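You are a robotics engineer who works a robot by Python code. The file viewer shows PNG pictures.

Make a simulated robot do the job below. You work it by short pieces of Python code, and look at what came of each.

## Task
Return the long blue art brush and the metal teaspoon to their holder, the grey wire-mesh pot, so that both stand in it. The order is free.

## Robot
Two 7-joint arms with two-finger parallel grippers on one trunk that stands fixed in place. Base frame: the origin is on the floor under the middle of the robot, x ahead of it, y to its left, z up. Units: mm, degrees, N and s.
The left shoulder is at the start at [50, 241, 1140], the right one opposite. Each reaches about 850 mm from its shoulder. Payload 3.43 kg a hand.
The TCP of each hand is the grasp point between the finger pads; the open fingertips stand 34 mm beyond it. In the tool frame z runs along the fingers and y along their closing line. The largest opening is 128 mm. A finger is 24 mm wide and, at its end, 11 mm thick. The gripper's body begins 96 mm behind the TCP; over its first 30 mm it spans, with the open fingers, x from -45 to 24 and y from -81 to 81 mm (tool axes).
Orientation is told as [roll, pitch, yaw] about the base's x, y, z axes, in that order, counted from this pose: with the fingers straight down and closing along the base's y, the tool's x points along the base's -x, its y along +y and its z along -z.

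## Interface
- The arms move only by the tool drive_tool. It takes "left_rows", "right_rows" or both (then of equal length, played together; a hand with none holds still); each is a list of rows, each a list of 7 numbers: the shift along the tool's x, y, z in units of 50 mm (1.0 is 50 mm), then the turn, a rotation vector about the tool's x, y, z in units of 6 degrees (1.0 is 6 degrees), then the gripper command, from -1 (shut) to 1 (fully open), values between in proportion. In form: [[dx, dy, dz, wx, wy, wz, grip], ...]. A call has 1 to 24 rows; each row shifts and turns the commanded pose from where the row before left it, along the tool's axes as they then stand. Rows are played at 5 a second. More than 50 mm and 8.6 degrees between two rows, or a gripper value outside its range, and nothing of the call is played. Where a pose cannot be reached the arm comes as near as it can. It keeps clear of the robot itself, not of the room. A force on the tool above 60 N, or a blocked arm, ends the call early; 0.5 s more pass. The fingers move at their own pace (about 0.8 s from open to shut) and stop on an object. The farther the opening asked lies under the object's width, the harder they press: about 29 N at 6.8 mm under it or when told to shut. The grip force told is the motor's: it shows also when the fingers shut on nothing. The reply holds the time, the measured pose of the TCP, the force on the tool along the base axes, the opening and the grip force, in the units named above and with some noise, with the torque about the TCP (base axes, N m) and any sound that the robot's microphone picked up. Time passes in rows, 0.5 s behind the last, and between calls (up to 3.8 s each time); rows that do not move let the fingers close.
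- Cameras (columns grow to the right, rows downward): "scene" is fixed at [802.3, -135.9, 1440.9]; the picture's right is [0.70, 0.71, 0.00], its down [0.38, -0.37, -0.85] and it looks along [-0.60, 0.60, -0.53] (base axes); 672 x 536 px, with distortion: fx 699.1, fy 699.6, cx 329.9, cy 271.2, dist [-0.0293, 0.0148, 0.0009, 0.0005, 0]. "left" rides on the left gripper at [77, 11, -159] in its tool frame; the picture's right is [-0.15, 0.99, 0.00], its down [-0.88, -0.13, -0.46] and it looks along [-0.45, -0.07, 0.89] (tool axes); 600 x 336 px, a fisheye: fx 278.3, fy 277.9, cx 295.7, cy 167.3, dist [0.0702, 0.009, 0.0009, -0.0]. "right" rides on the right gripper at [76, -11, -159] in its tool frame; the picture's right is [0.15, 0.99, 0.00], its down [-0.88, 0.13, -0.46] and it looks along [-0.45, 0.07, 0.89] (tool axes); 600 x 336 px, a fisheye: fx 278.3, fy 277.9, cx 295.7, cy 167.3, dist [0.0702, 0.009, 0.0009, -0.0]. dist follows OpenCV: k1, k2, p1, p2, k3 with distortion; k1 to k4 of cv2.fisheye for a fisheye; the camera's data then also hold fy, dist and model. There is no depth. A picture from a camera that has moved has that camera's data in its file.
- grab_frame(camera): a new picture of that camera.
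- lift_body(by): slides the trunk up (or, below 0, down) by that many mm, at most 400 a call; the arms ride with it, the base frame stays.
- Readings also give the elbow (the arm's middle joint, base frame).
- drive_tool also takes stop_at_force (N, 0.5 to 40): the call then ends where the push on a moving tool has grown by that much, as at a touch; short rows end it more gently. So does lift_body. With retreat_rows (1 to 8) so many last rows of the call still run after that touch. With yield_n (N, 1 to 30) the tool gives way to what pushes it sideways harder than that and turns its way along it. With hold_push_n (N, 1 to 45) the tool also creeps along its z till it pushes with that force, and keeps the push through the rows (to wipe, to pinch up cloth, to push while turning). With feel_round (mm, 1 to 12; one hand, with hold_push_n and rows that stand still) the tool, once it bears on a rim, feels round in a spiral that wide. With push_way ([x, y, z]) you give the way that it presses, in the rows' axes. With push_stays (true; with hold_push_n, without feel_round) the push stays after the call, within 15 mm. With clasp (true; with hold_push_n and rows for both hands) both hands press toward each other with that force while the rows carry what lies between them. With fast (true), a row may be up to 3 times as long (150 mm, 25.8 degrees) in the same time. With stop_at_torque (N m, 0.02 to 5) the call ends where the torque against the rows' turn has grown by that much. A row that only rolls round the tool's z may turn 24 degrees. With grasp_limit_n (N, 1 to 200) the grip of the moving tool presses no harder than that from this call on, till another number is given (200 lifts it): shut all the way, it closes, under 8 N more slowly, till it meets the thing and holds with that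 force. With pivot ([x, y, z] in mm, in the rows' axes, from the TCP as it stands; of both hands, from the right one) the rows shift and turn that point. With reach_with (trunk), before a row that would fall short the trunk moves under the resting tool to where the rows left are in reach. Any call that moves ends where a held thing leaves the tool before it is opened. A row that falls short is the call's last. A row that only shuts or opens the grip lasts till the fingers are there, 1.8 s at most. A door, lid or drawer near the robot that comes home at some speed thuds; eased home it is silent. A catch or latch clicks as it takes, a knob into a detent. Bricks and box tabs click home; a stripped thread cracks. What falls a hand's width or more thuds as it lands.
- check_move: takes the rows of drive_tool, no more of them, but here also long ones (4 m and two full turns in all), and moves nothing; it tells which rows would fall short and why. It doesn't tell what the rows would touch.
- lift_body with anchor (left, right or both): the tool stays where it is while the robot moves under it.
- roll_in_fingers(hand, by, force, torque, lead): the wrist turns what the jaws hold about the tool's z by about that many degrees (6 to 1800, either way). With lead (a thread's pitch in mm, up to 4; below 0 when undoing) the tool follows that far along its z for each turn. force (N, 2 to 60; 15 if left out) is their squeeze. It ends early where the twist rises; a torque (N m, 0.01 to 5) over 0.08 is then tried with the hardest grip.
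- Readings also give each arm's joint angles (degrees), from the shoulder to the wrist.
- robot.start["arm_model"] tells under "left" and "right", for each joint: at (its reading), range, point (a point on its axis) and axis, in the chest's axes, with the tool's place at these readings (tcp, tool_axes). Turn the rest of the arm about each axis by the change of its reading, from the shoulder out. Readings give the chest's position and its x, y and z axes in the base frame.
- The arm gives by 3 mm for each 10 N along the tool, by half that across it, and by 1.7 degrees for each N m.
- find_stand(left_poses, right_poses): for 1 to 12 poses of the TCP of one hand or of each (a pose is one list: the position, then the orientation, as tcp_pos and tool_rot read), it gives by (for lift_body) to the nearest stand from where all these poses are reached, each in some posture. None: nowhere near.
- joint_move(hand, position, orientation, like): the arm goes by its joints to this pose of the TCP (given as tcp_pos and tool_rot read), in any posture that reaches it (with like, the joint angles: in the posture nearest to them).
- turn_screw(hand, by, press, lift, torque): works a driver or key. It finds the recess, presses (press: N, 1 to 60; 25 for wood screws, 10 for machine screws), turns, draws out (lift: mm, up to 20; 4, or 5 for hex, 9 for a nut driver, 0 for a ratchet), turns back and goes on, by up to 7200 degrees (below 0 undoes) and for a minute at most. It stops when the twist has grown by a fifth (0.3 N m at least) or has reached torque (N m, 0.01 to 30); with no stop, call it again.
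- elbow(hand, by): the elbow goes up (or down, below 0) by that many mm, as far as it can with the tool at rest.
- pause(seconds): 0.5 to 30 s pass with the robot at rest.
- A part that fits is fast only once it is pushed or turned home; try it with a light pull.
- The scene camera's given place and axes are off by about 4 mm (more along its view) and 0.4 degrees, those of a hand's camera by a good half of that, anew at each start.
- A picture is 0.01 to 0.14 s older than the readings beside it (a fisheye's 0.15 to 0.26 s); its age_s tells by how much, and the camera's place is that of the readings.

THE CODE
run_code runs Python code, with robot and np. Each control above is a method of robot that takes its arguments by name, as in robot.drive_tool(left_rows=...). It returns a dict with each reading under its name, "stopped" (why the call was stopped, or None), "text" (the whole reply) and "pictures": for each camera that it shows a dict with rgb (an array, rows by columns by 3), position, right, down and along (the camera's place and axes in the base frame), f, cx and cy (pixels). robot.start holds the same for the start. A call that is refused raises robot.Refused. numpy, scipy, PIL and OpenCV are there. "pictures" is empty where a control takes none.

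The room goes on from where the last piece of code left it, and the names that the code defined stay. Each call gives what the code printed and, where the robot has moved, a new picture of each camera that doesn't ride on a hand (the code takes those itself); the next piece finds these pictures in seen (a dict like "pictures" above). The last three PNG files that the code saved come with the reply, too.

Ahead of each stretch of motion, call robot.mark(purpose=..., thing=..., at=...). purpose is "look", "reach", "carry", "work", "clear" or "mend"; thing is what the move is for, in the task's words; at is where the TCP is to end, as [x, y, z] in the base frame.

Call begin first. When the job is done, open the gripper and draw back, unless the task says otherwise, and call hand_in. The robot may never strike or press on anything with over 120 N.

Request:
begin()

```text
The code runs in /workdir/runs/start0.
clock: 0.0
left_tcp_pos: [293.8, 386.4, 1009.7]
left_tool_rot: [0.1, 0.0, 0.1]
left_force: [-0.4, -0.3, -0.4]
left_ft_torque: [0.0, -0.02, 0.01]
left_width: 127.8
left_finger_force: 0.0
left_joint angles: [18.8, 115.2, -9.1, 128.2, 115.6, -83.9, 30.7]
left_elbow: [27.4, 522.2, 1271.4]
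right_tcp_pos: [372.6, 9.2, 1054.4]
right_tool_rot: [0.0, -0.1, 0.0]
right_force: [-0.2, -0.1, 0.0]
right_ft_torque: [-0.02, -0.01, 0.0]
right_width: 128.2
right_finger_force: 0.0
right_joint angles: [105.0, 11.2, -78.9, 96.7, -73.4, 101.7, -91.3]
right_elbow: [343.9, -282.3, 1223.8]
trunk travel left (down, up): [-311.0, 90.0]
chest position: [0.2, 0.5, 1139.8]
chest axes: [[1.0, 0.0, 0.0], [0.0, 1.0, 0.0], [0.0, 0.0, 1.0]]
at 0 s; pictures: scene
```

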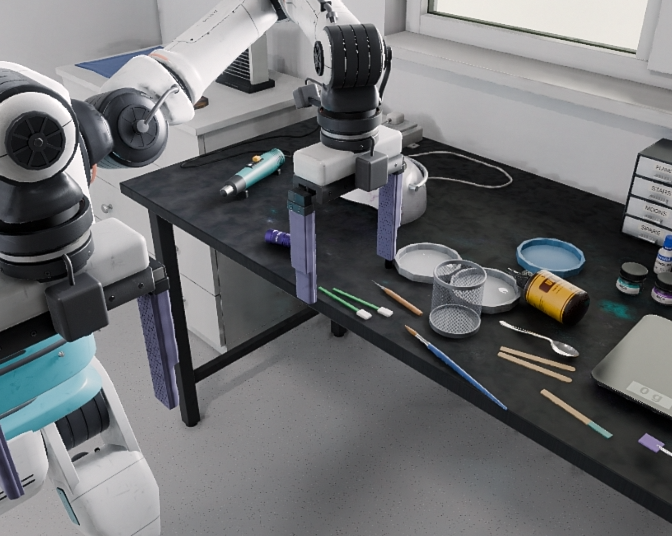

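```python
from PIL import Image
import cv2
print(robot.start.keys())
print(robot.start['arm_model'])
P={}
for c in ['scene','left','right']:
    r=robot.grab_frame(camera=c)
    p=r['pictures'][c]
    P[c]=p
    print(c,{k:v for k,v in p.items() if k!='rgb'})
    Image.fromarray(p['rgb']).resize((p['rgb'].shape[1]*2,p['rgb'].shape[0]*2),Image.LANCZOS).save(c+'.png')
```

```text
dict_keys(['stopped', 'text', 'clock', 'left_tcp_pos', 'left_tool_rot', 'left_force', 'left_ft_torque', 'left_width', 'left_finger_force', 'left_joint angles', 'left_elbow', 'right_tcp_pos', 'right_tool_rot', 'right_force', 'right_ft_torque', 'right_width', 'right_finger_force', 'right_joint angles', 'right_elbow', 'trunk travel left (down, up)', 'chest position', 'chest axes', 'pictures', 'arm_model'])
{'left': {'at': [18.75, 115.19, -9.06, 128.19, 115.57, -83.89, 30.71], 'range': [[-66.0, 170.0], [-23.0, 147.0], [-147.0, 147.0], [2.0, 144.0], [-164.0, 164.0], [-115.0, 115.0], [-172.0, 172.0]], 'point': [[50.0, 176.7, 0.0], [50.0, 241.1, 0.0], [37.3, 325.3, 37.5], [27.2, 523.0, 128.6], [119.3, 489.4, 127.0], [293.8, 386.0, 105.5], [293.9, 386.0, 50.5]], 'axis': [[0.0, -1.0, 0.0], [0.9469, 0.0, 0.3215], [0.1368, -0.9049, -0.403], [0.1382, 0.4203, -0.8968], [-0.8555, 0.5069, 0.1057], [-0.5098, -0.8603, -0.0004], [-0.0008, 0.0, 1.0]], 'slides': [False, False, False, False, False, False, False], 'tcp': [294.0, 386.0, -130.5], 'tool_axes': [[-1.0, -0.001, -0.0008], [-0.001, 1.0, 0.0], [0.0008, 0.0, -1.0]]}, 'right': {'at': [104.97, 11.19, -78.93, 96.7, -73.45, 101.72, -91.32], 'range': [[-66.0, 170.0], [-23.0, 147.0], [-147.0, 147.0], [2.0, 144.0], [-164.0, 164.0], [-115.0, 115.0], [-172.0, 172.0]], 'point': [[50.0, -176.8, 0.0], [50.0, -241.2, 0.0], [138.1, -259.2, 23.6], [346.5, -282.0, 83.3], [367.8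, -189.7, 108.4], [372.5, 10.0, 149.9], [372.5, 10.0, 94.9]], 'axis': [[0.0, -1.0, 0.0], [0.2583, 0.0, -0.9661], [0.9477, -0.194, 0.2534], [-0.2895, -0.1883, 0.9385], [0.0228, 0.9788, 0.2034], [-0.9997, 0.0233, -0.0001], [0.0002, 0.0003, -1.0]], 'slides': [False, False, False, False, False, False, False], 'tcp': [372.5, 10.1, -86.1], 'tool_axes': [[-1.0, 0.0003, -0.0002], [0.0003, 1.0, 0.0003], [0.0002, 0.0003, -1.0]]}}
scene {'position': array([ 802.3, -135.9, 1440.9]), 'right': array([0.702 , 0.7122, 0.    ]), 'down': array([ 0.3771, -0.3717, -0.8483]), 'along': array([-0.6042,  0.5955, -0.5295]), 'f': 699.1, 'cx': 329.9, 'cy': 271.2, 'fy': 699.6, 'dist': array([-0.0293,  0.0148,  0.0009,  0.0005,  0.    ]), 'model': 'radial', 'age_s': 0.097}
left {'position': array([ 217.1,  396.9, 1169. ]), 'right': array([ 1.458e-01,  9.893e-01, -9.000e-04]), 'down': array([ 0.8802, -0.1293,  0.4567]), 'along': array([ 0.4517, -0.0673, -0.8896]), 'f': 278.3, 'cx': 295.7, 'cy': 167.3, 'fy': 277.9, 'dist': array([ 0.0702,  0.009 ,  0.0009, -0.    ]), 'model': 'fisheye', 'age_s': 0.172}
right {'position': array([ 2.9630e+02, -3.0000e-01,  1.2154e+03]), 'right': array([-1.472e-01,  9.891e-01, -1.000e-04]), 'down': array([0.8801, 0.131 , 0.4563]), 'along': array([ 0.4514,  0.0671, -0.8898]), 'f': 278.3, 'cx': 295.7, 'cy': 167.3, 'fy': 277.9, 'dist': array([ 0.0702,  0.009 ,  0.0009, -0.    ]), 'model': 'fisheye', 'age_s': 0.214}
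at 0 s; pictures: scene.png, left.png, right.png
```

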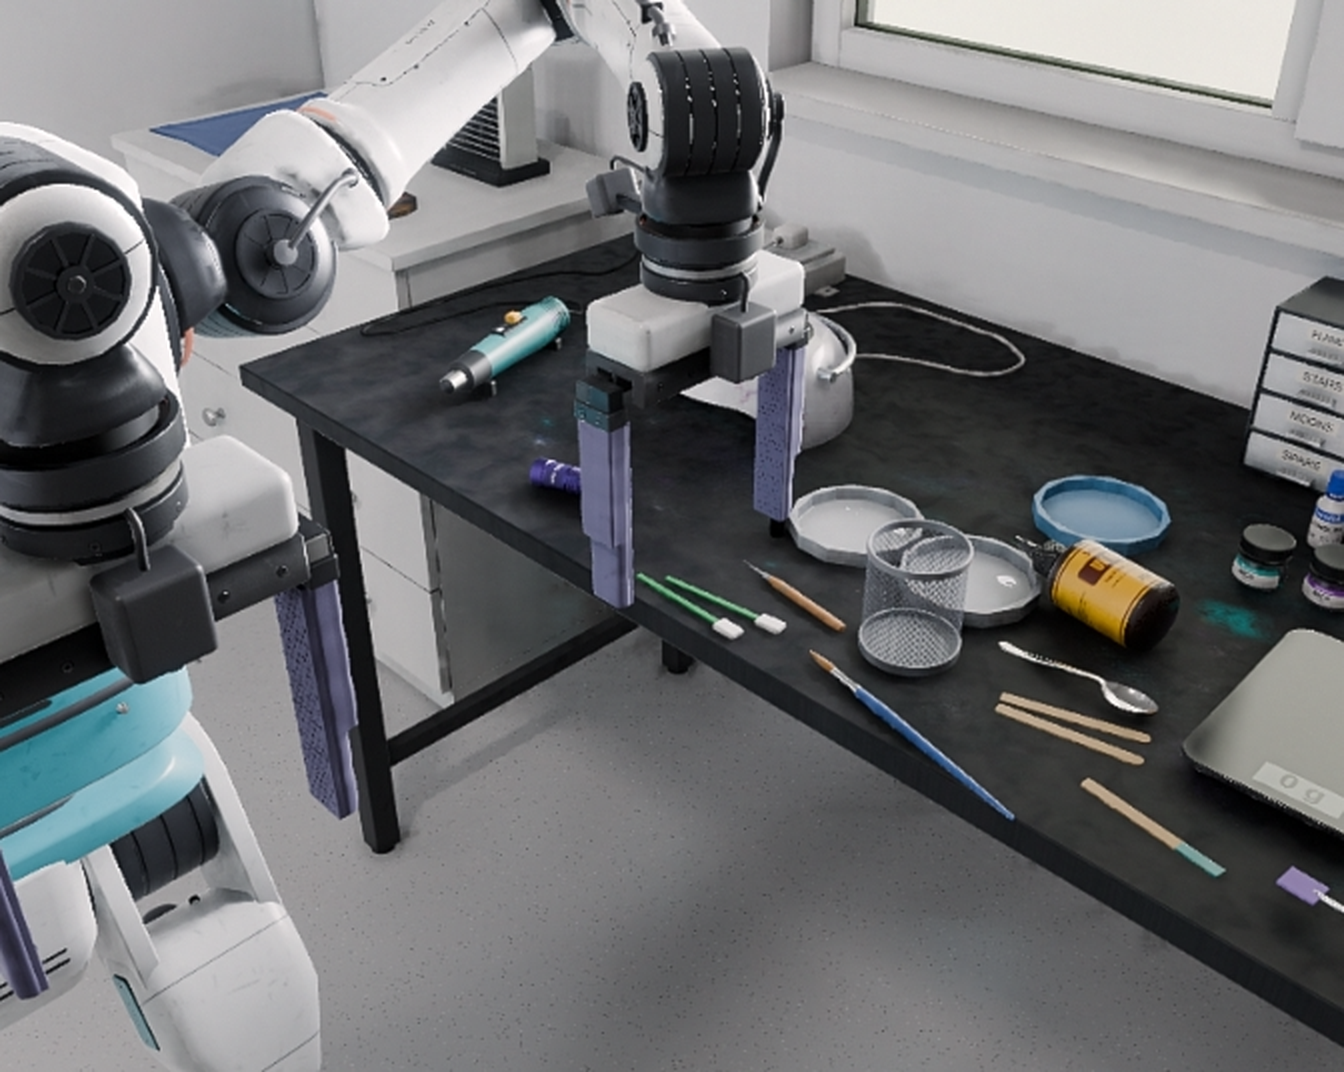

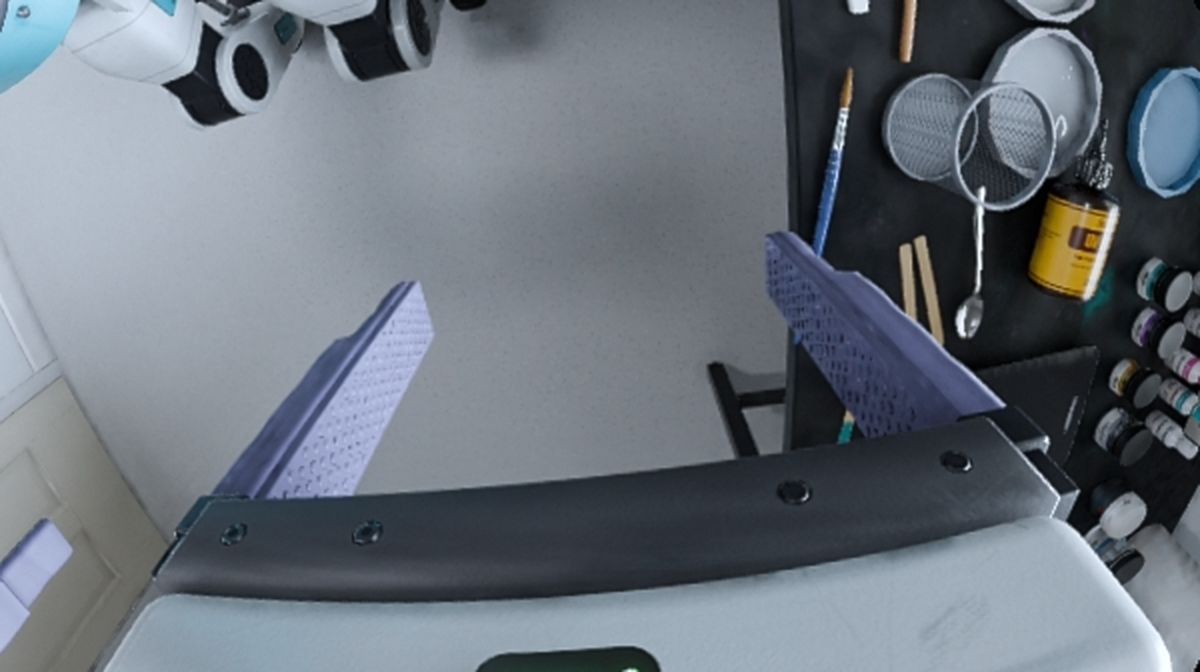

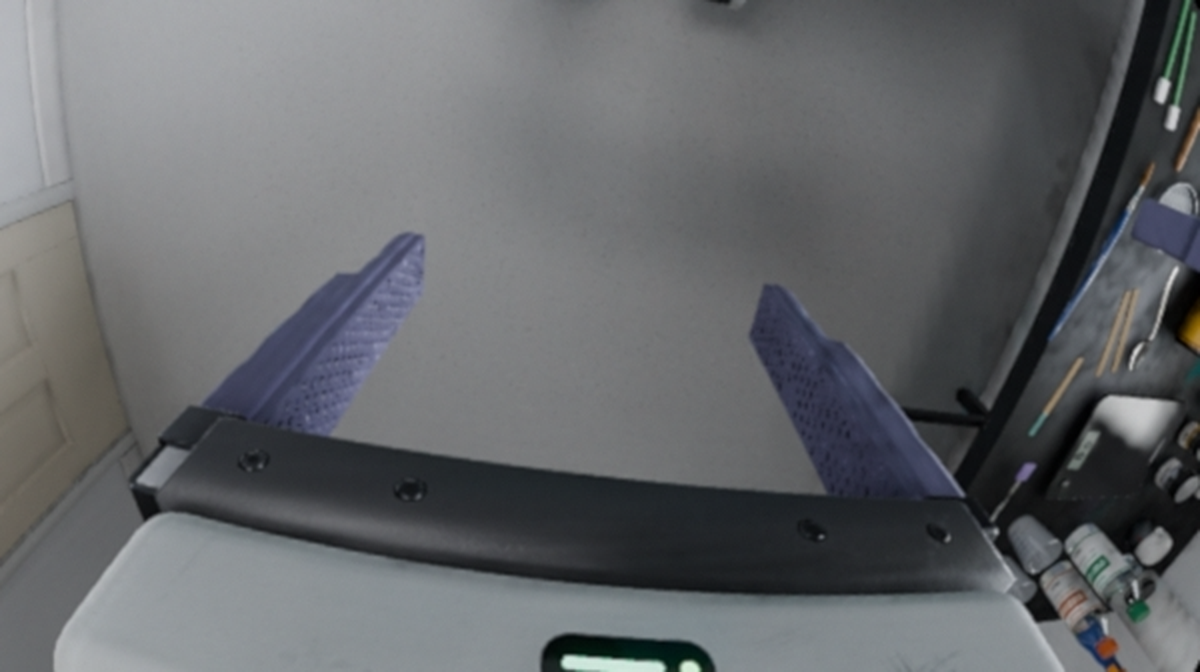

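```python
from scipy.spatial.transform import Rotation as Rot
from PIL import ImageDraw
def Kof(p): return np.array([[p['f'],0,p['cx']],[0,p['fy'],p['cy']],[0,0,1.]])
def Rof(p): return np.stack([p['right'],p['down'],p['along']],1)
def ray(p,u,v):
    pts=np.array([[[u,v]]],float)
    if p['model']=='fisheye': n=cv2.fisheye.undistortPoints(pts,Kof(p),np.array(p['dist'],float))[0,0]
    else: n=cv2.undistortPoints(pts,Kof(p),np.array(p['dist'],float))[0,0]
    d=Rof(p)@np.array([n[0],n[1],1.]); return np.array(p['position'],float),d/np.linalg.norm(d)
def proj(p,X):
    X=np.atleast_2d(np.array(X,float)); Xc=(X-p['position'])@Rof(p)
    if p['model']=='fisheye': uv,_=cv2.fisheye.projectPoints(Xc.reshape(-1,1,3),np.zeros(3),np.zeros(3),Kof(p),np.array(p['dist'],float))
    else: uv,_=cv2.projectPoints(Xc.reshape(-1,1,3),np.zeros(3),np.zeros(3),Kof(p),np.array(p['dist'],float))
    return uv.reshape(-1,2)
def onz(p,u,v,z):
    o,d=ray(p,u,v); return o+d*(z-o[2])/d[2]
def tri(*obs):
    A=np.zeros((3,3));b=np.zeros(3);rs=[]
    for p,u,v in obs:
        o,d=ray(p,u,v);M=np.eye(3)-np.outer(d,d);A+=M;b+=M@o;rs.append((M,o))
    X=np.linalg.solve(A,b)
    return X.round(1),[round(float(np.linalg.norm(M@(X-o))),1) for M,o in rs]
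def crop(p,box,s,name,pts=None,step=10,gamma=1.0):
    x0,y0,x1,y1=box
    a=p['rgb'][y0:y1,x0:x1]
    if gamma!=1: a=(255*(a/255.)**gamma).astype(np.uint8)
    im=Image.fromarray(a).resize(((x1-x0)*s,(y1-y0)*s),Image.BICUBIC)
    d=ImageDraw.Draw(im)
    for x in range((x0//step+1)*step,x1,step):
        X=(x-x0+.5)*s; d.line([X,0,X,8],fill='yellow'); d.text((X+2,8),str(x),fill='yellow')
    for y in range((y0//step+1)*step,y1,step):
        Y=(y-y0+.5)*s; d.line([0,Y,8,Y],fill='yellow'); d.text((10,Y-4),str(y),fill='yellow')
    if pts is not None:
        for u,v in pts:
            X=(u-x0+.5)*s;Y=(v-y0+.5)*s; d.ellipse([X-1.5,Y-1.5,X+1.5,Y+1.5],fill='red')
    im.save(name)
crop(P['scene'],(390,245,600,425),6,'a.png')
crop(P['left'],(380,10,570,190),6,'b.png')
crop(P['right'],(500,60,600,200),7,'c.png')
```

```text
at 0 s; pictures: a.png, b.png, c.png
```

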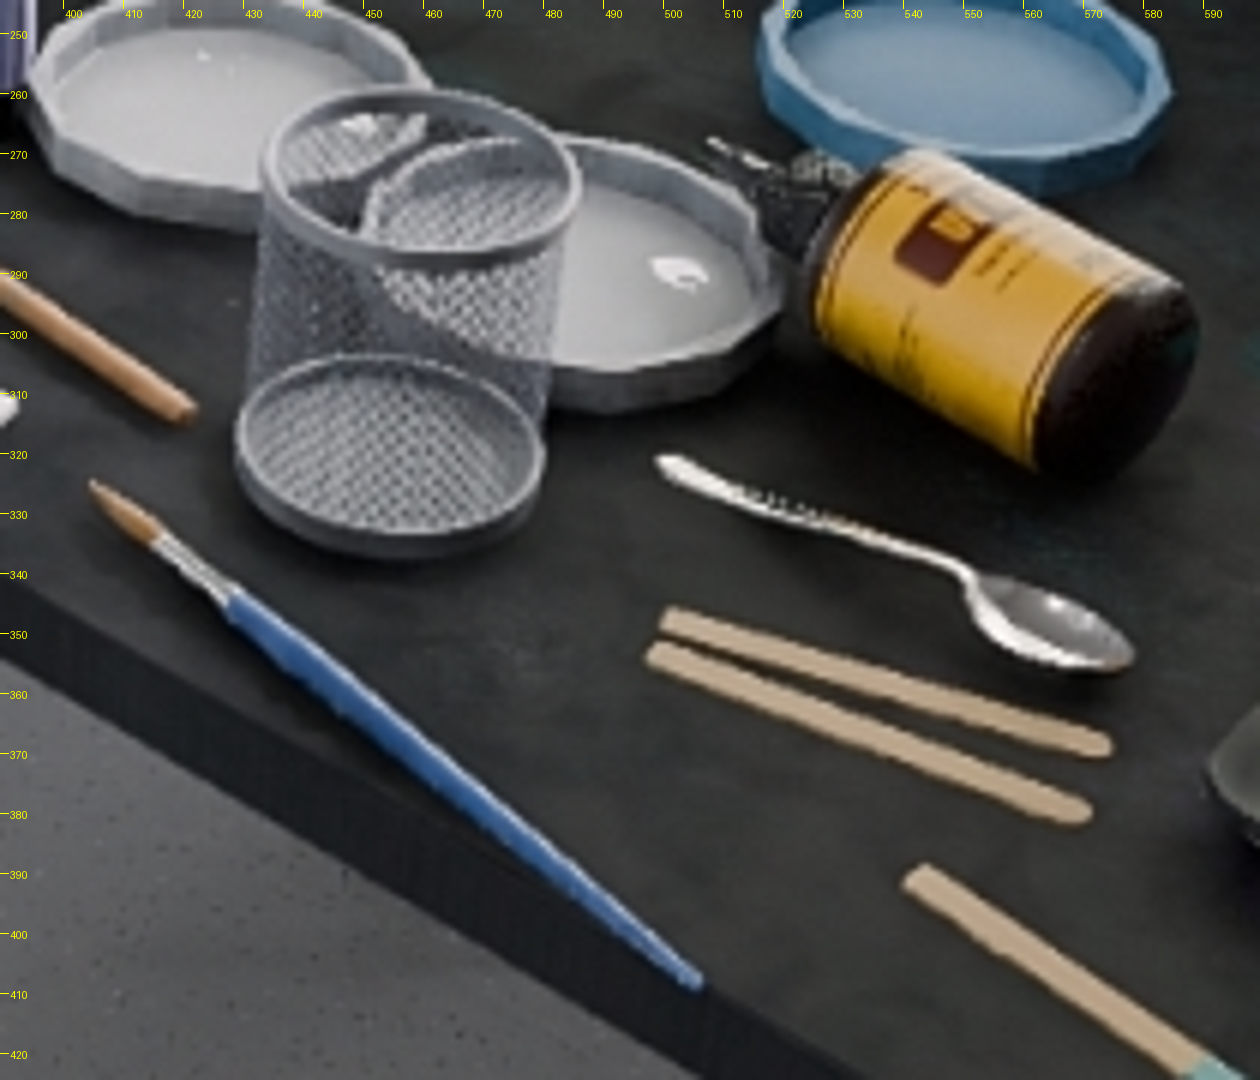

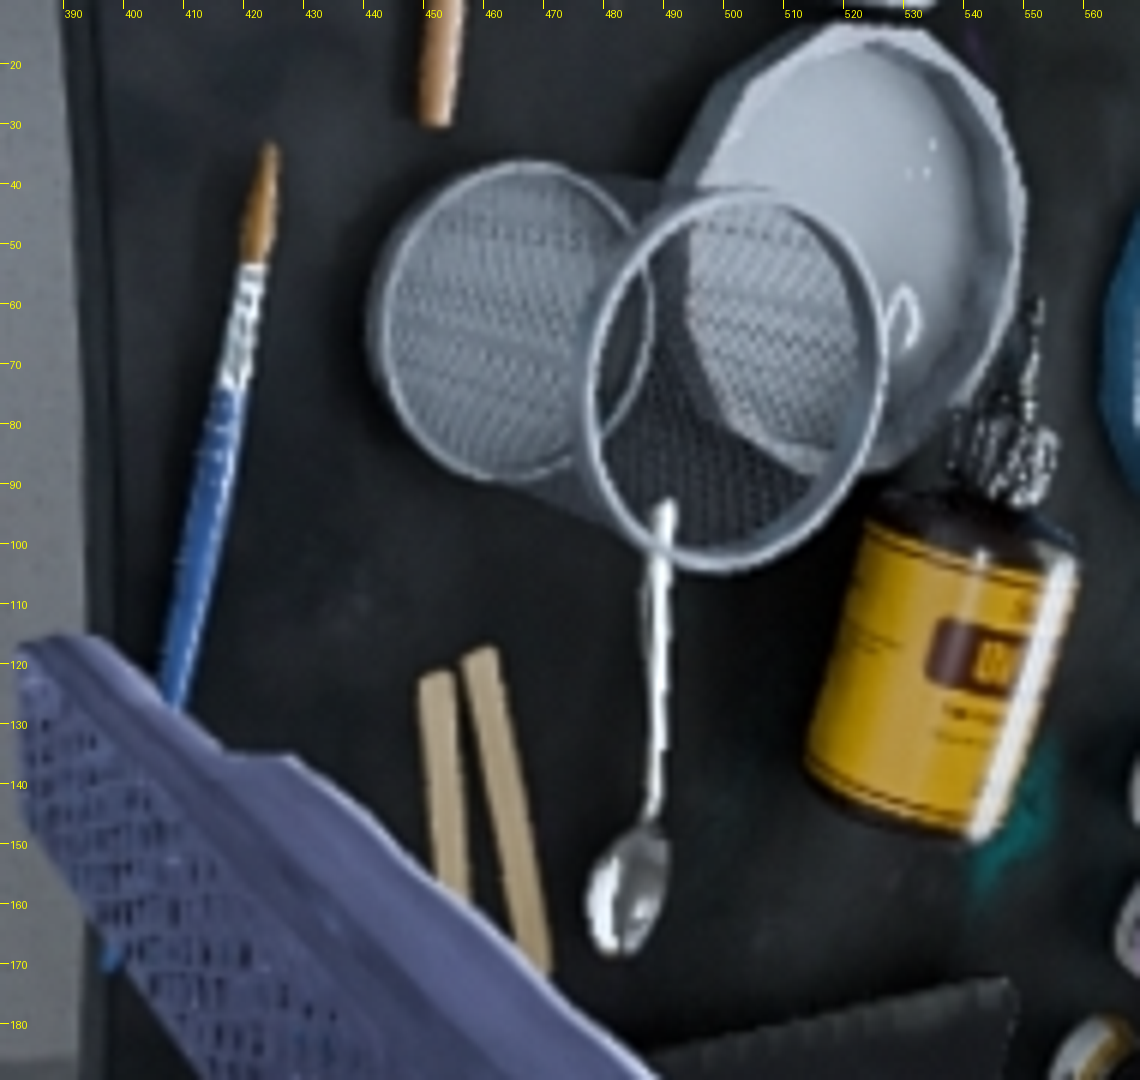

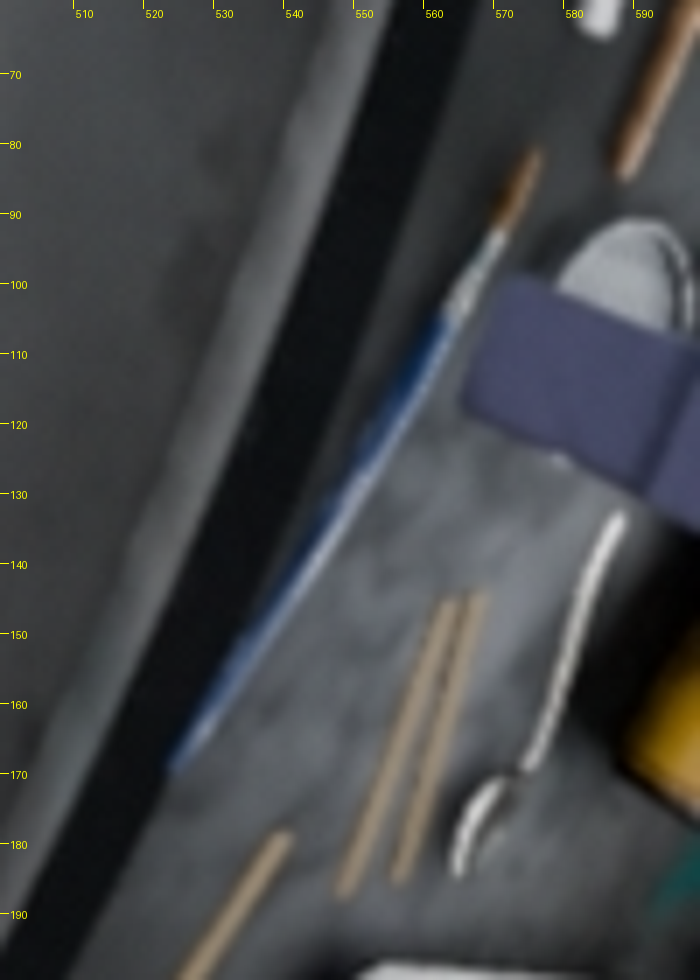

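```python
S,L,Rr=P['scene'],P['left'],P['right']
def s_(X,Y): return (S,390+X/6-.5,245+Y/6-.5)
def l_(X,Y): return (L,380+X/6-.5,10+Y/6-.5)
def r_(X,Y): return (Rr,500+X/7-.5,60+Y/7-.5)
pts={'bristle tip':(s_(90,482),l_(271,143),r_(537,148)),
'ferrule a':(s_(155,537),l_(253,263),r_(498,232)),
'ferrule b':(s_(232,597),l_(232,390),r_(451,314)),
'brush end':(s_(701,985),l_(108,968),r_(172,772)),
'spoon end':(s_(657,459),l_(666,499),r_(621,513)),
'spoon tip':(s_(1133,660),l_(612,954),r_(458,876)),
'spoon neck':(s_(962,570),l_(653,815),r_(530,768)),
'stick1':(s_(663,617),l_(479,648),r_(479,592)),
'stick2':(s_(648,654),l_(435,672),r_(451,597)),
'stick1b':(s_(1111,747),r_(398,885)),
'stick2b':(s_(1092,814),r_(343,898)),
'pencil':(s_(190,412),l_(435,127),r_(622,181))}
for k,o in pts.items(): print(k,tri(*o),tri(*o[:2]))
from scipy.optimize import least_squares
def fitcirc(obs,x0):
    def f(x):
        return [np.linalg.norm(onz(p,u,v,x[2])[:2]-x[:2])-x[3] for p,u,v in obs]
    r=least_squares(f,x0); return r.x.round(1),np.round(r.fun,1)
top=[s_(268,170),s_(300,122),s_(400,92),s_(500,108),s_(574,180),s_(540,237),s_(440,260),s_(330,236),
     l_(590,400),l_(620,280),l_(740,196),l_(840,240),l_(880,350),l_(835,505),l_(720,564),l_(630,520)]
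bot=[s_(240,435),s_(290,378),s_(380,358),s_(480,382),s_(540,450),s_(500,512),s_(400,535),s_(290,503),
     l_(384,330),l_(420,222),l_(520,165),l_(600,195),l_(650,310),l_(500,477),l_(420,435)]
print(fitcirc(top,[290,630,850,40]));print(fitcirc(bot,[290,630,760,40]))
```

```text
bristle tip (array([236. , 585.1, 767.3]), [5.6, 4.1, 1.8]) (array([236.3, 584.5, 769.7]), [4.8, 4.8])
ferrule a (array([264.5, 578.5, 768.5]), [4.8, 3.7, 1.2]) (array([264.8, 578.2, 770.1]), [4.2, 4.2])
ferrule b (array([294.5, 572.5, 768. ]), [5.4, 3.4, 2.5]) (array([295.7, 571.7, 770.7]), [4.2, 4.2])
brush end (array([458.3, 541.8, 762.2]), [5.3, 4.1, 1.4]) (array([458.6, 541.6, 763.3]), [4.7, 4.7])
spoon end (array([333.8, 710.9, 761.6]), [4.7, 3.6, 1.6]) (array([334.6, 710.1, 763.1]), [4.0, 4.0])
spoon tip (array([474.1, 709.3, 769.6]), [7.4, 5.1, 2.7]) (array([474.9, 708.4, 771.9]), [6.2, 6.2])
spoon neck (array([426.1, 711. , 773.3]), [4.7, 3.4, 1.3]) (array([426.2, 710.6, 774.6]), [4.1, 4.1])
stick1 (array([374.1, 653. , 760.8]), [5.4, 4.2, 1.2]) (array([374.2, 652.7, 762.1]), [4.8, 4.8])
stick2 (array([379.2, 639. , 760.5]), [4.6, 3.7, 1.2]) (array([379.8, 638.6, 761.5]), [4.1, 4.1])
stick1b (array([483.7, 693.4, 759.7]), [2.9, 2.9]) (array([483.7, 693.4, 759.7]), [2.9, 2.9])
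stick2b (array([492.7, 667.8, 758.7]), [3.1, 3.1]) (array([492.7, 667.8, 758.7]), [3.1, 3.1])
pencil (array([233.5, 630.9, 766.9]), [5.1, 4.5, 0.7]) (array([233.6, 630.6, 767.9]), [4.8, 4.8])
(array([283.8, 654.5, 859.1,  40. ]), array([-4.2, -3.7,  2.9,  5.9,  3.5,  1.4, -0.4, -2.9,  3.5,  5. ,  2.5,
       -1.7, -4.9, -4.1, -2.8,  0.1]))
(array([284.5, 653.2, 773.8,  40.9]), array([-4.6, -3.7,  1.6,  4.3,  3.6,  0.5, -1.1, -4. ,  4.4,  5.6,  3.3,
       -0.9, -5.9, -3.8,  0.5]))
at 0 s; pictures: none, as the robot has not moved
```

```python
def topview(p,z,xr,yr,s,name,gamma=0.8):
    xs=np.arange(xr[0],xr[1],1/s); ys=np.arange(yr[1],yr[0],-1/s)
    X,Y=np.meshgrid(xs,ys); uv=proj(p,np.stack([X.ravel(),Y.ravel(),np.full(X.size,z)],1)).astype(np.float32)
    a=cv2.remap(p['rgb'],uv[:,0].reshape(X.shape),uv[:,1].reshape(X.shape),cv2.INTER_CUBIC)
    a=(255*(a/255.)**gamma).astype(np.uint8)
    im=Image.fromarray(a); d=ImageDraw.Draw(im)
    for x in range(int(xr[0]//20+1)*20,xr[1],20):
        u=(x-xr[0])*s; d.line([u,0,u,8],fill='yellow'); d.text((u+2,8),str(x),fill='yellow')
    for y in range(int(yr[0]//20+1)*20,yr[1],20):
        v=(yr[1]-y)*s; d.line([0,v,8,v],fill='yellow'); d.text((10,v-4),str(y),fill='yellow')
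    if name: im.save(name)
    return a
topview(L,760,(180,560),(510,860),3,'a.png'); topview(S,760,(180,560),(510,860),3,'b.png')
crop(S,(270,120,430,310),6,'c.png')
R0=np.diag([-1.,1,-1])
def Rm(rpy): return Rot.from_euler('xyz',rpy,degrees=True).as_matrix()@R0
def rpy(R): return Rot.from_matrix(R@R0.T).as_euler('xyz',degrees=True)
print(robot.find_stand(left_poses=[[355,708,795,0,-10,0],[285,650,890,0,55,-50],[315,566,795,0,-10,-11],[290,645,1000,0,55,-50]]))
```

```text
{'stopped': None, 'text': 'by: -100.0', 'by': -100.0, 'pictures': {}}
at 0 s; pictures: scene, a.png, b.png, c.png
```

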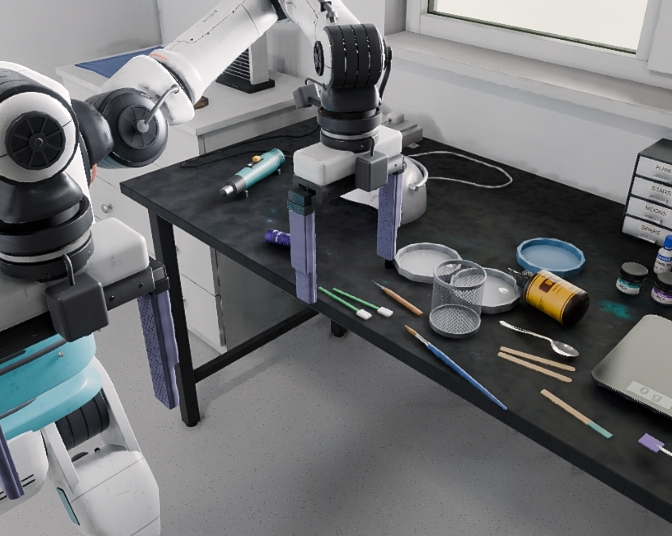

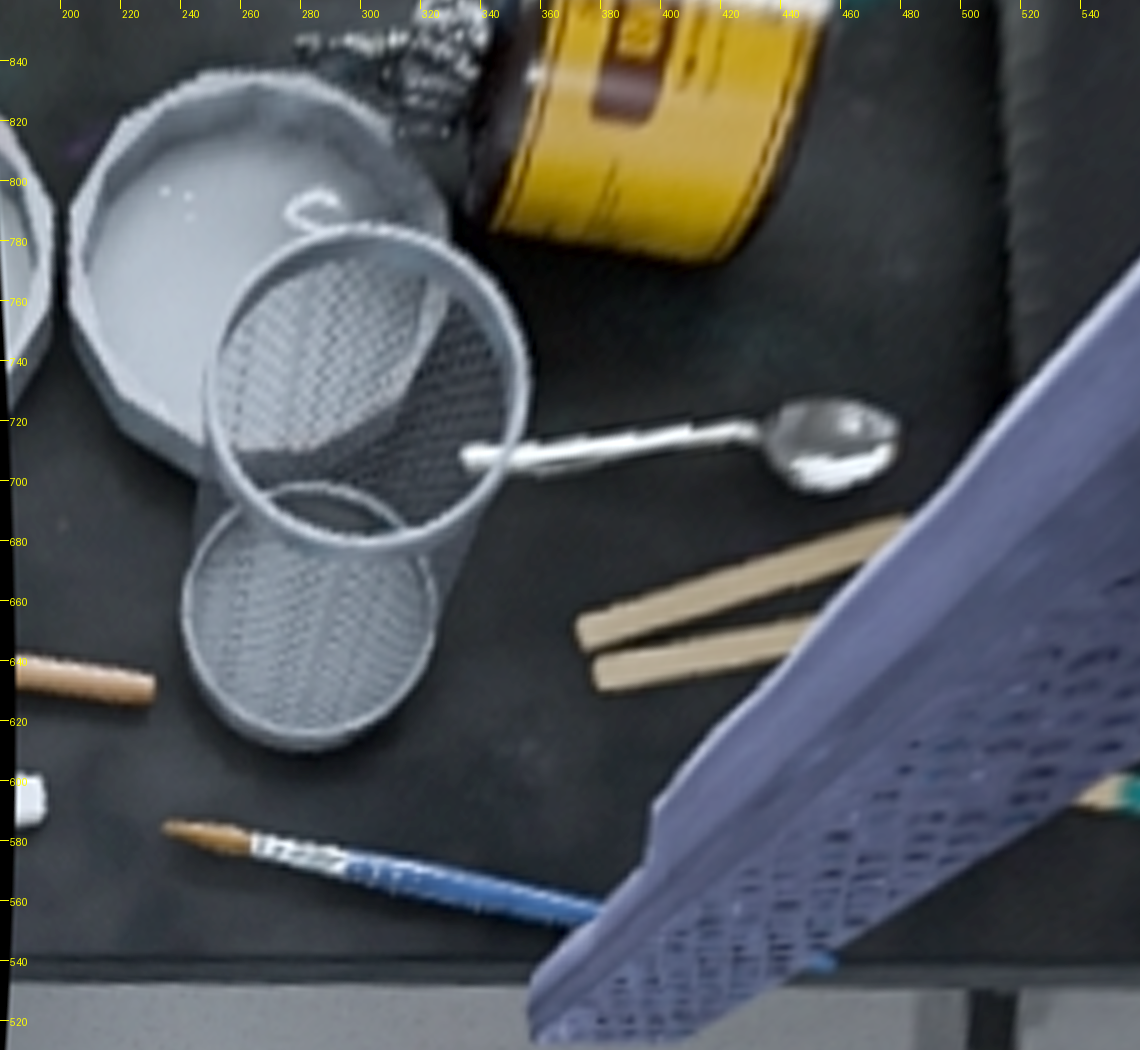

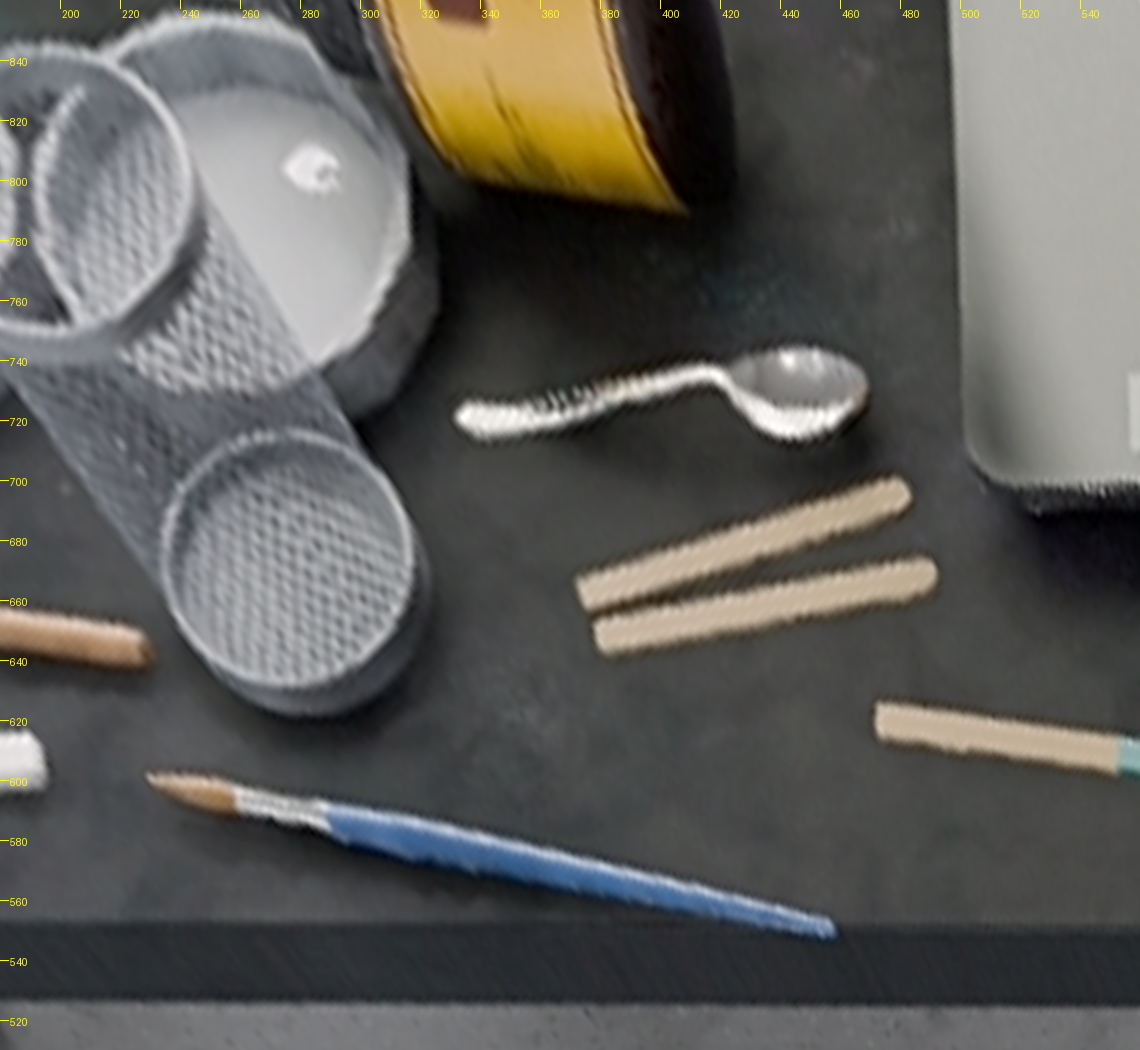

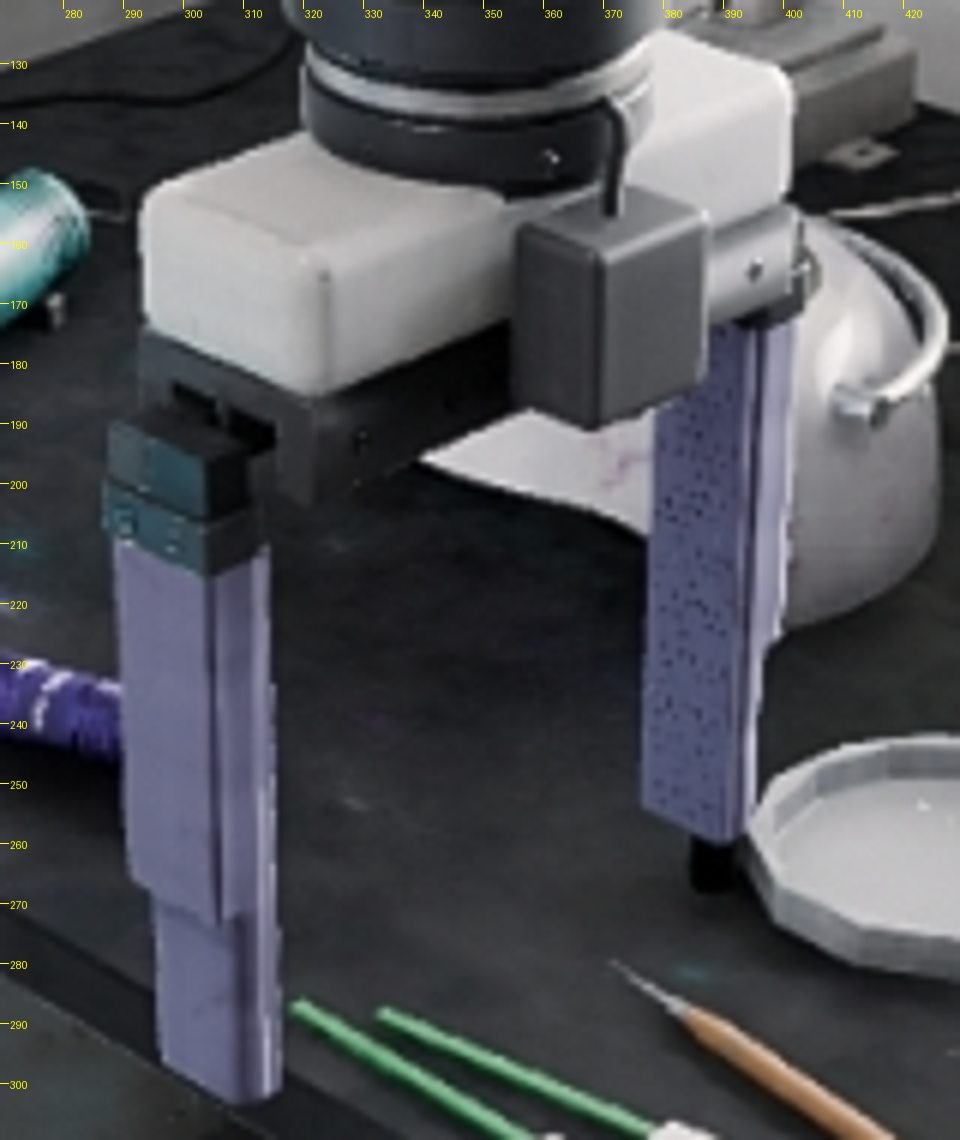

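```python
AM=robot.start['arm_model']['left']
def fk(q,chest=(0.2,0.5,1139.8)):
    T=np.eye(4);pts=[]
    for i in range(7):
        a=np.array(AM['axis'][i]);a=a/np.linalg.norm(a);p=np.array(AM['point'][i])
        pts.append((T@np.r_[p,1])[:3]+chest)
        Ri=Rot.from_rotvec(a*np.radians(q[i]-AM['at'][i])).as_matrix()
        Ti=np.eye(4);Ti[:3,:3]=Ri;Ti[:3,3]=p-Ri@p;T=T@Ti
    return (T@np.r_[AM['tcp'],1])[:3]+chest,T[:3,:3]@np.array(AM['tool_axes']).T,np.array(pts)
rng_=np.array(AM['range'])
def ik(pos,R,q0,chest=(0.2,0.5,1139.8),w=0.02):
    q0=np.clip(np.array(q0,float),rng_[:,0]+.1,rng_[:,1]-.1)
    def f(q):
        p,Rq,_=fk(q,chest); return np.r_[p-pos,300*Rot.from_matrix(Rq@R.T).as_rotvec(),w*(q-q0)]
    r=least_squares(f,q0,bounds=(rng_[:,0],rng_[:,1])); return r.x,np.linalg.norm(r.fun[:6])
q=AM['at']
for ps in [[355,708,920,0,-10,0],[355,708,795,0,-10,0],[355,708,920,0,-10,0],[290,645,1000,0,55,-50],[285,650,890,0,55,-50],[290,645,1000,0,55,-70],[285,650,890,0,55,-70],[285,650,890,0,55,-90],[315,566,900,0,-10,-11],[315,566,795,0,-10,-11],[290,645,1040,0,55,-50]]:
    q,e=ik(np.array(ps[:3]),Rm(ps[3:]),q)
    print(ps,robot.find_stand(left_poses=[ps])['by'],q.round(0),round(e,1),fk(q)[2][3].round(0))
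tcp=np.array(robot.start['left_tcp_pos']);Rt=Rm(robot.start['left_tool_rot'])
cs=[tcp+Rt@np.array([x,y,34]) for x in(-12,12) for y in(-75,-64,64,75)]
crop(S,(270,220,430,320),7,'c.png',pts=proj(S,cs))
crop(L,(170,100,430,200),5,'b.png',pts=proj(L,cs))
```

```text
[355, 708, 920, 0, -10, 0] 0.0 [ 12.  98. -23.  65. 107. -75. -29.] 0.0 [  60.  549. 1181.]
[355, 708, 795, 0, -10, 0] -100.0 [  9.  86. -27.  60. 101. -64. -31.] 0.0 [  73.  550. 1113.]
[355, 708, 920, 0, -10, 0] 0.0 [ 14.  98. -24.  65. 106. -76. -29.] 0.0 [  60.  550. 1178.]
[290, 645, 1000, 0, 55, -50] 0.0 [-30. 132.  -7.  94.  93. -92. -39.] 0.0 [ 170.  472. 1310.]
[285, 650, 890, 0, 55, -50] 0.0 [-50. 129.  -2.  90.  90. -83. -29.] 0.0 [ 212.  482. 1252.]
[290, 645, 1000, 0, 55, -70] 0.0 [-19. 138. -19. 111.  82. -78. -40.] 0.0 [ 142.  455. 1346.]
[285, 650, 890, 0, 55, -70] 0.0 [-40. 131. -13. 107.  73. -73. -27.] 0.0 [ 192.  480. 1280.]
[285, 650, 890, 0, 55, -90] 0.0 [-31. 131. -26. 120.  50. -65. -23.] 0.0 [ 167.  480. 1301.]
[315, 566, 900, 0, -10, -11] 0.0 [ 18. 120. -48. 106. 118. -50. -22.] 0.0 [  18.  518. 1278.]
[315, 566, 795, 0, -10, -11] 0.0 [ 11. 108. -51. 102. 107. -39. -17.] 0.0 [  47.  542. 1221.]
[290, 645, 1040, 0, 55, -50] 0.0 [-28. 147. -19.  94. 107. -82. -45.] 0.0 [ 189.  416. 1357.]
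at 0 s; pictures: scene, c.png, b.png
```

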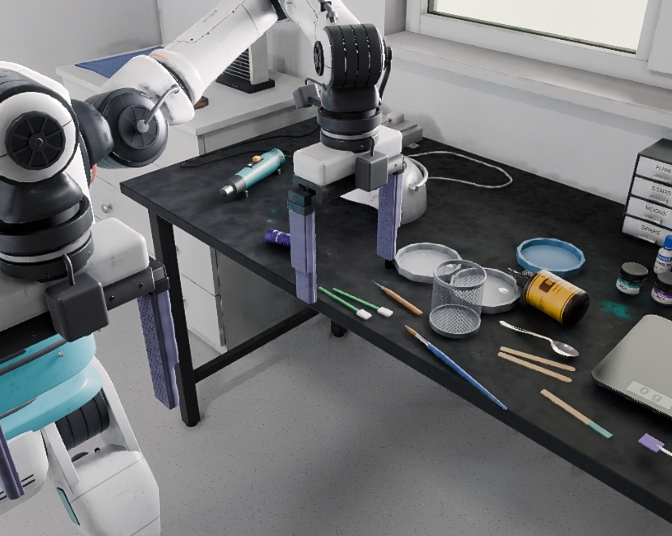

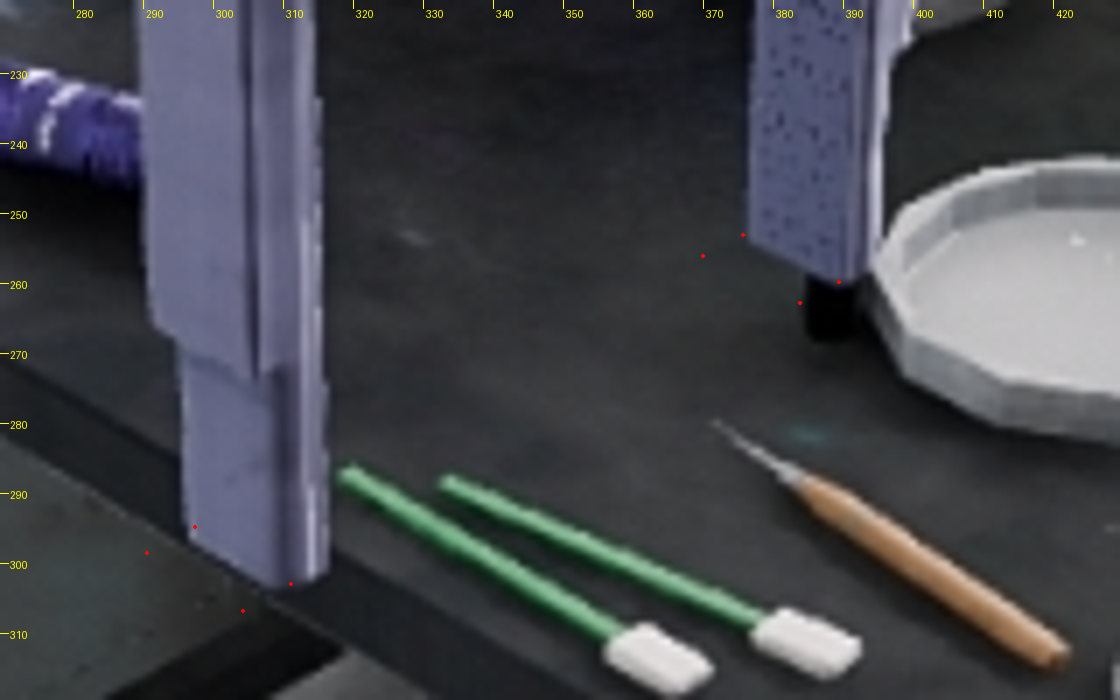

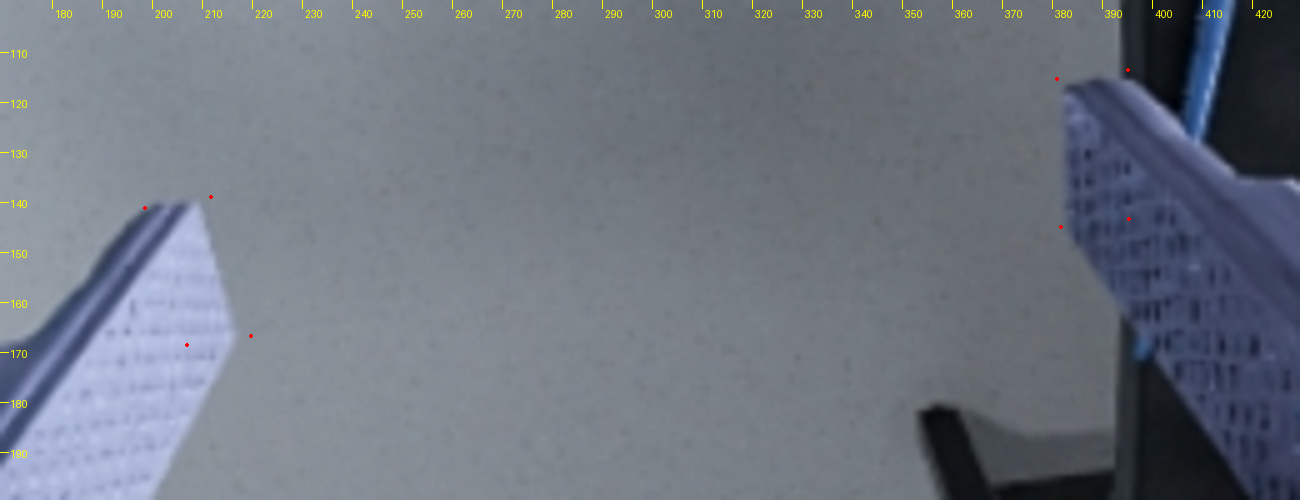

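```python
def fixS(p):
    p=dict(p);p['cx']=p['cx']+6.0;p['cy']=p['cy']-2.7;return p
S=fixS(P['scene'])
def re(o): return [((S if p.get('model')=='radial' else p),u,v) for p,u,v in o]
for k,o in pts.items(): print(k,tri(*re(o)))
print(fitcirc(re(top),[290,630,850,40]));print(fitcirc(re(bot),[290,630,760,40]))
from scipy.interpolate import CubicSpline, PchipInterpolator
from scipy.spatial.transform import RotationSpline, Slerp
last=robot.start
def cur(): return np.array(last['left_tcp_pos'],float),Rm(last['left_tool_rot'])
def g_(w): return float(np.clip(w/64-1,-1,1))
def rows_of(poses,grips,start=None):
    p,R=start or cur();rows=[]
    for (p1,R1),g in zip(poses,grips):
        d=R.T@(p1-p)/50;w=np.degrees(Rot.from_matrix(R.T@R1).as_rotvec())/6
        rows.append([float(x) for x in (*d,*w,g)]);p,R=p1,R1
    return rows
def ease(n,a=0.3,b=0.3):
    t=(np.arange(400)+.5)/400;v=np.minimum(1,np.minimum(t/max(a,1e-6),(1-t)/max(b,1e-6)));s=np.r_[0,np.cumsum(v)];s/=s[-1]
    return np.interp(np.arange(1,n+1)/n,np.linspace(0,1,401),s)
def path(wps,n,start=None,a=0.3,b=0.3):
    w=[start or cur()]+[(np.array(p,float),R) for p,R in wps]
    ds=[max(np.linalg.norm(w[i+1][0]-w[i][0]),5.8*np.degrees(Rot.from_matrix(w[i][1].T@w[i+1][1]).magnitude()),1e-3) for i in range(len(w)-1)]
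    s=np.r_[0,np.cumsum(ds)];s/=s[-1]
    f=PchipInterpolator(s,np.array([np.r_[p,rpy(R)] for p,R in w]))
    return [(x[:3],Rm(x[3:])) for x in f(ease(n,a,b))]
def stats(rows):
    r=np.array(rows);print('rows',len(r),'max mm',(50*np.linalg.norm(r[:,:3],axis=1)).max().round(1),'max deg',(6*np.linalg.norm(r[:,3:6],axis=1)).max().round(1))
def go(rows,**k):
    global last
    last=robot.drive_tool(left_rows=rows,**k)
    print({x:last[x] for x in last if x.startswith('left') or x in('stopped','clock','chest position') or 'sound' in x})
    return last
ps=path([([345,660,985],Rm([0,-7,0])),([352,706,900],Rm([0,-8,0])),([356,706,793],Rm([0,-8,0]))],20)
rows=rows_of(ps,np.linspace(1,g_(36),20));stats(rows)
print(robot.check_move(left_rows=rows)['text'])
```

```text
bristle tip (array([234.8, 579.9, 768.7]), [1.1, 1.2, 1.7])
ferrule a (array([263.2, 573.5, 769.8]), [1.7, 1.1, 1.6])
ferrule b (array([293. , 567.7, 769.2]), [0.9, 0.8, 0.4])
brush end (array([456.2, 537.8, 762.9]), [0.3, 0.7, 0.9])
spoon end (array([332. , 703.4, 764.4]), [1.5, 0.7, 0.8])
spoon tip (array([471.4, 703.2, 771.4]), [1.9, 1.4, 0.5])
spoon neck (array([423.6, 704.3, 775.5]), [1.0, 0.8, 1.1])
stick1 (array([372. , 647.1, 762.7]), [0.7, 0.9, 1.3])
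stick2 (array([377.2, 633.4, 762.3]), [1.5, 0.5, 1.2])
stick1b (array([481.1, 679.9, 764.8]), [0.3, 0.3])
stick2b (array([490.1, 655.1, 763.6]), [0.1, 0.1])
pencil (array([232.4, 624.7, 769. ]), [1.6, 1.3, 2.0])
(array([281.5, 651.9, 855.5,  40. ]), array([ 1.6, -0.8,  0.4,  0.3, -2.3, -1.1,  1.4,  2.2, -1.6, -0.8, -0.8,
       -0.5,  0.4,  2.5,  0.3, -1.3]))
(array([281. , 650.3, 768.8,  40.2]), array([ 1. , -1.1,  0.4,  0.4, -0.5, -1.1,  0.8,  0.9, -0.6, -0.6, -0.2,
       -0.3,  0.8,  0.5, -0.3]))
rows 20 max mm 40.0 max deg 0.9
every row is in reach
at 0 s; pictures: scene
```

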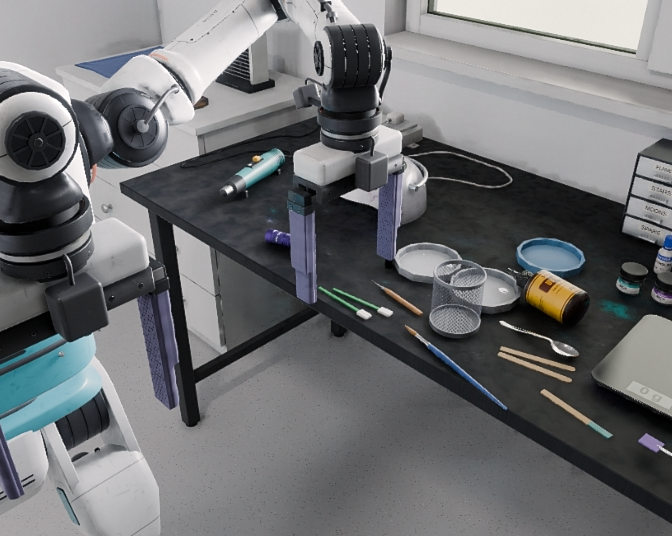

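```python
robot.mark(purpose='reach',thing='metal teaspoon',at=[357,703,797])
ps=path([([347,655,975],Rm([0,-6,0])),([357,703,875],Rm([0,-7,0]))],15)
rows=rows_of(ps,np.r_[np.linspace(1,g_(32),11),[g_(32)]*4]);stats(rows)
go(rows)
print(last['text']);print(last['pictures'].keys())
def snap():
    return robot.grab_frame(camera='left')['pictures']['left'],fixS(robot.grab_frame(camera='scene')['pictures']['scene'])
L1,S1=snap();T1=cur()
crop(L1,(0,0,600,336),2,'a.png',step=50)
crop(L1,(170,0,400,240),5,'b.png')
```

```text
rows 15 max mm 41.5 max deg 0.9
{'stopped': None, 'clock': 3.5, 'left_tcp_pos': [357.3, 701.6, 874.1], 'left_tool_rot': [-0.1, -7.1, -0.1], 'left_force': [0.7, -0.4, 0.6], 'left_ft_torque': [0.01, 0.02, 0.02], 'left_width': 32.0, 'left_finger_force': 0.0, 'left_joint angles': [19.2, 89.7, -25.3, 63.5, 95.8, -78.1, -27.1], 'left_elbow': [69.7, 552.3, 1137.9], "left joints allow a turn about the tool's z of": [140.0, -200.0], 'chest position': [0.1, 0.4, 1140.0]}
clock: 3.5
left_tcp_pos: [357.3, 701.6, 874.1]
left_tool_rot: [-0.1, -7.1, -0.1]
left_force: [0.7, -0.4, 0.6]
left_ft_torque: [0.01, 0.02, 0.02]
left_width: 32.0
left_finger_force: 0.0
left_joint angles: [19.2, 89.7, -25.3, 63.5, 95.8, -78.1, -27.1]
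left_elbow: [69.7, 552.3, 1137.9]
right_tcp_pos: [372.5, 9.1, 1054.4]
right_tool_rot: [0.0, -0.1, 0.0]
right_force: [1.0, 0.0, 0.7]
right_ft_torque: [-0.01, 0.04, 0.0]
right_width: 128.2
right_finger_force: 0.1
right_joint angles: [105.0, 11.2, -78.9, 96.7, -73.5, 101.7, -91.3]
right_elbow: [346.3, -280.9, 1223.1]
left joints allow a turn about the tool's z of: [140.0, -200.0]
trunk travel left (down, up): [-311.0, 90.0]
chest position: [0.1, 0.4, 1140.0]
chest axes: [[1.0, 0.0, 0.0001], [0.0, 1.0, 0.0001], [-0.0001, -0.0001, 1.0]]
dict_keys([])
at 4 s; pictures: scene, a.png, b.png
```

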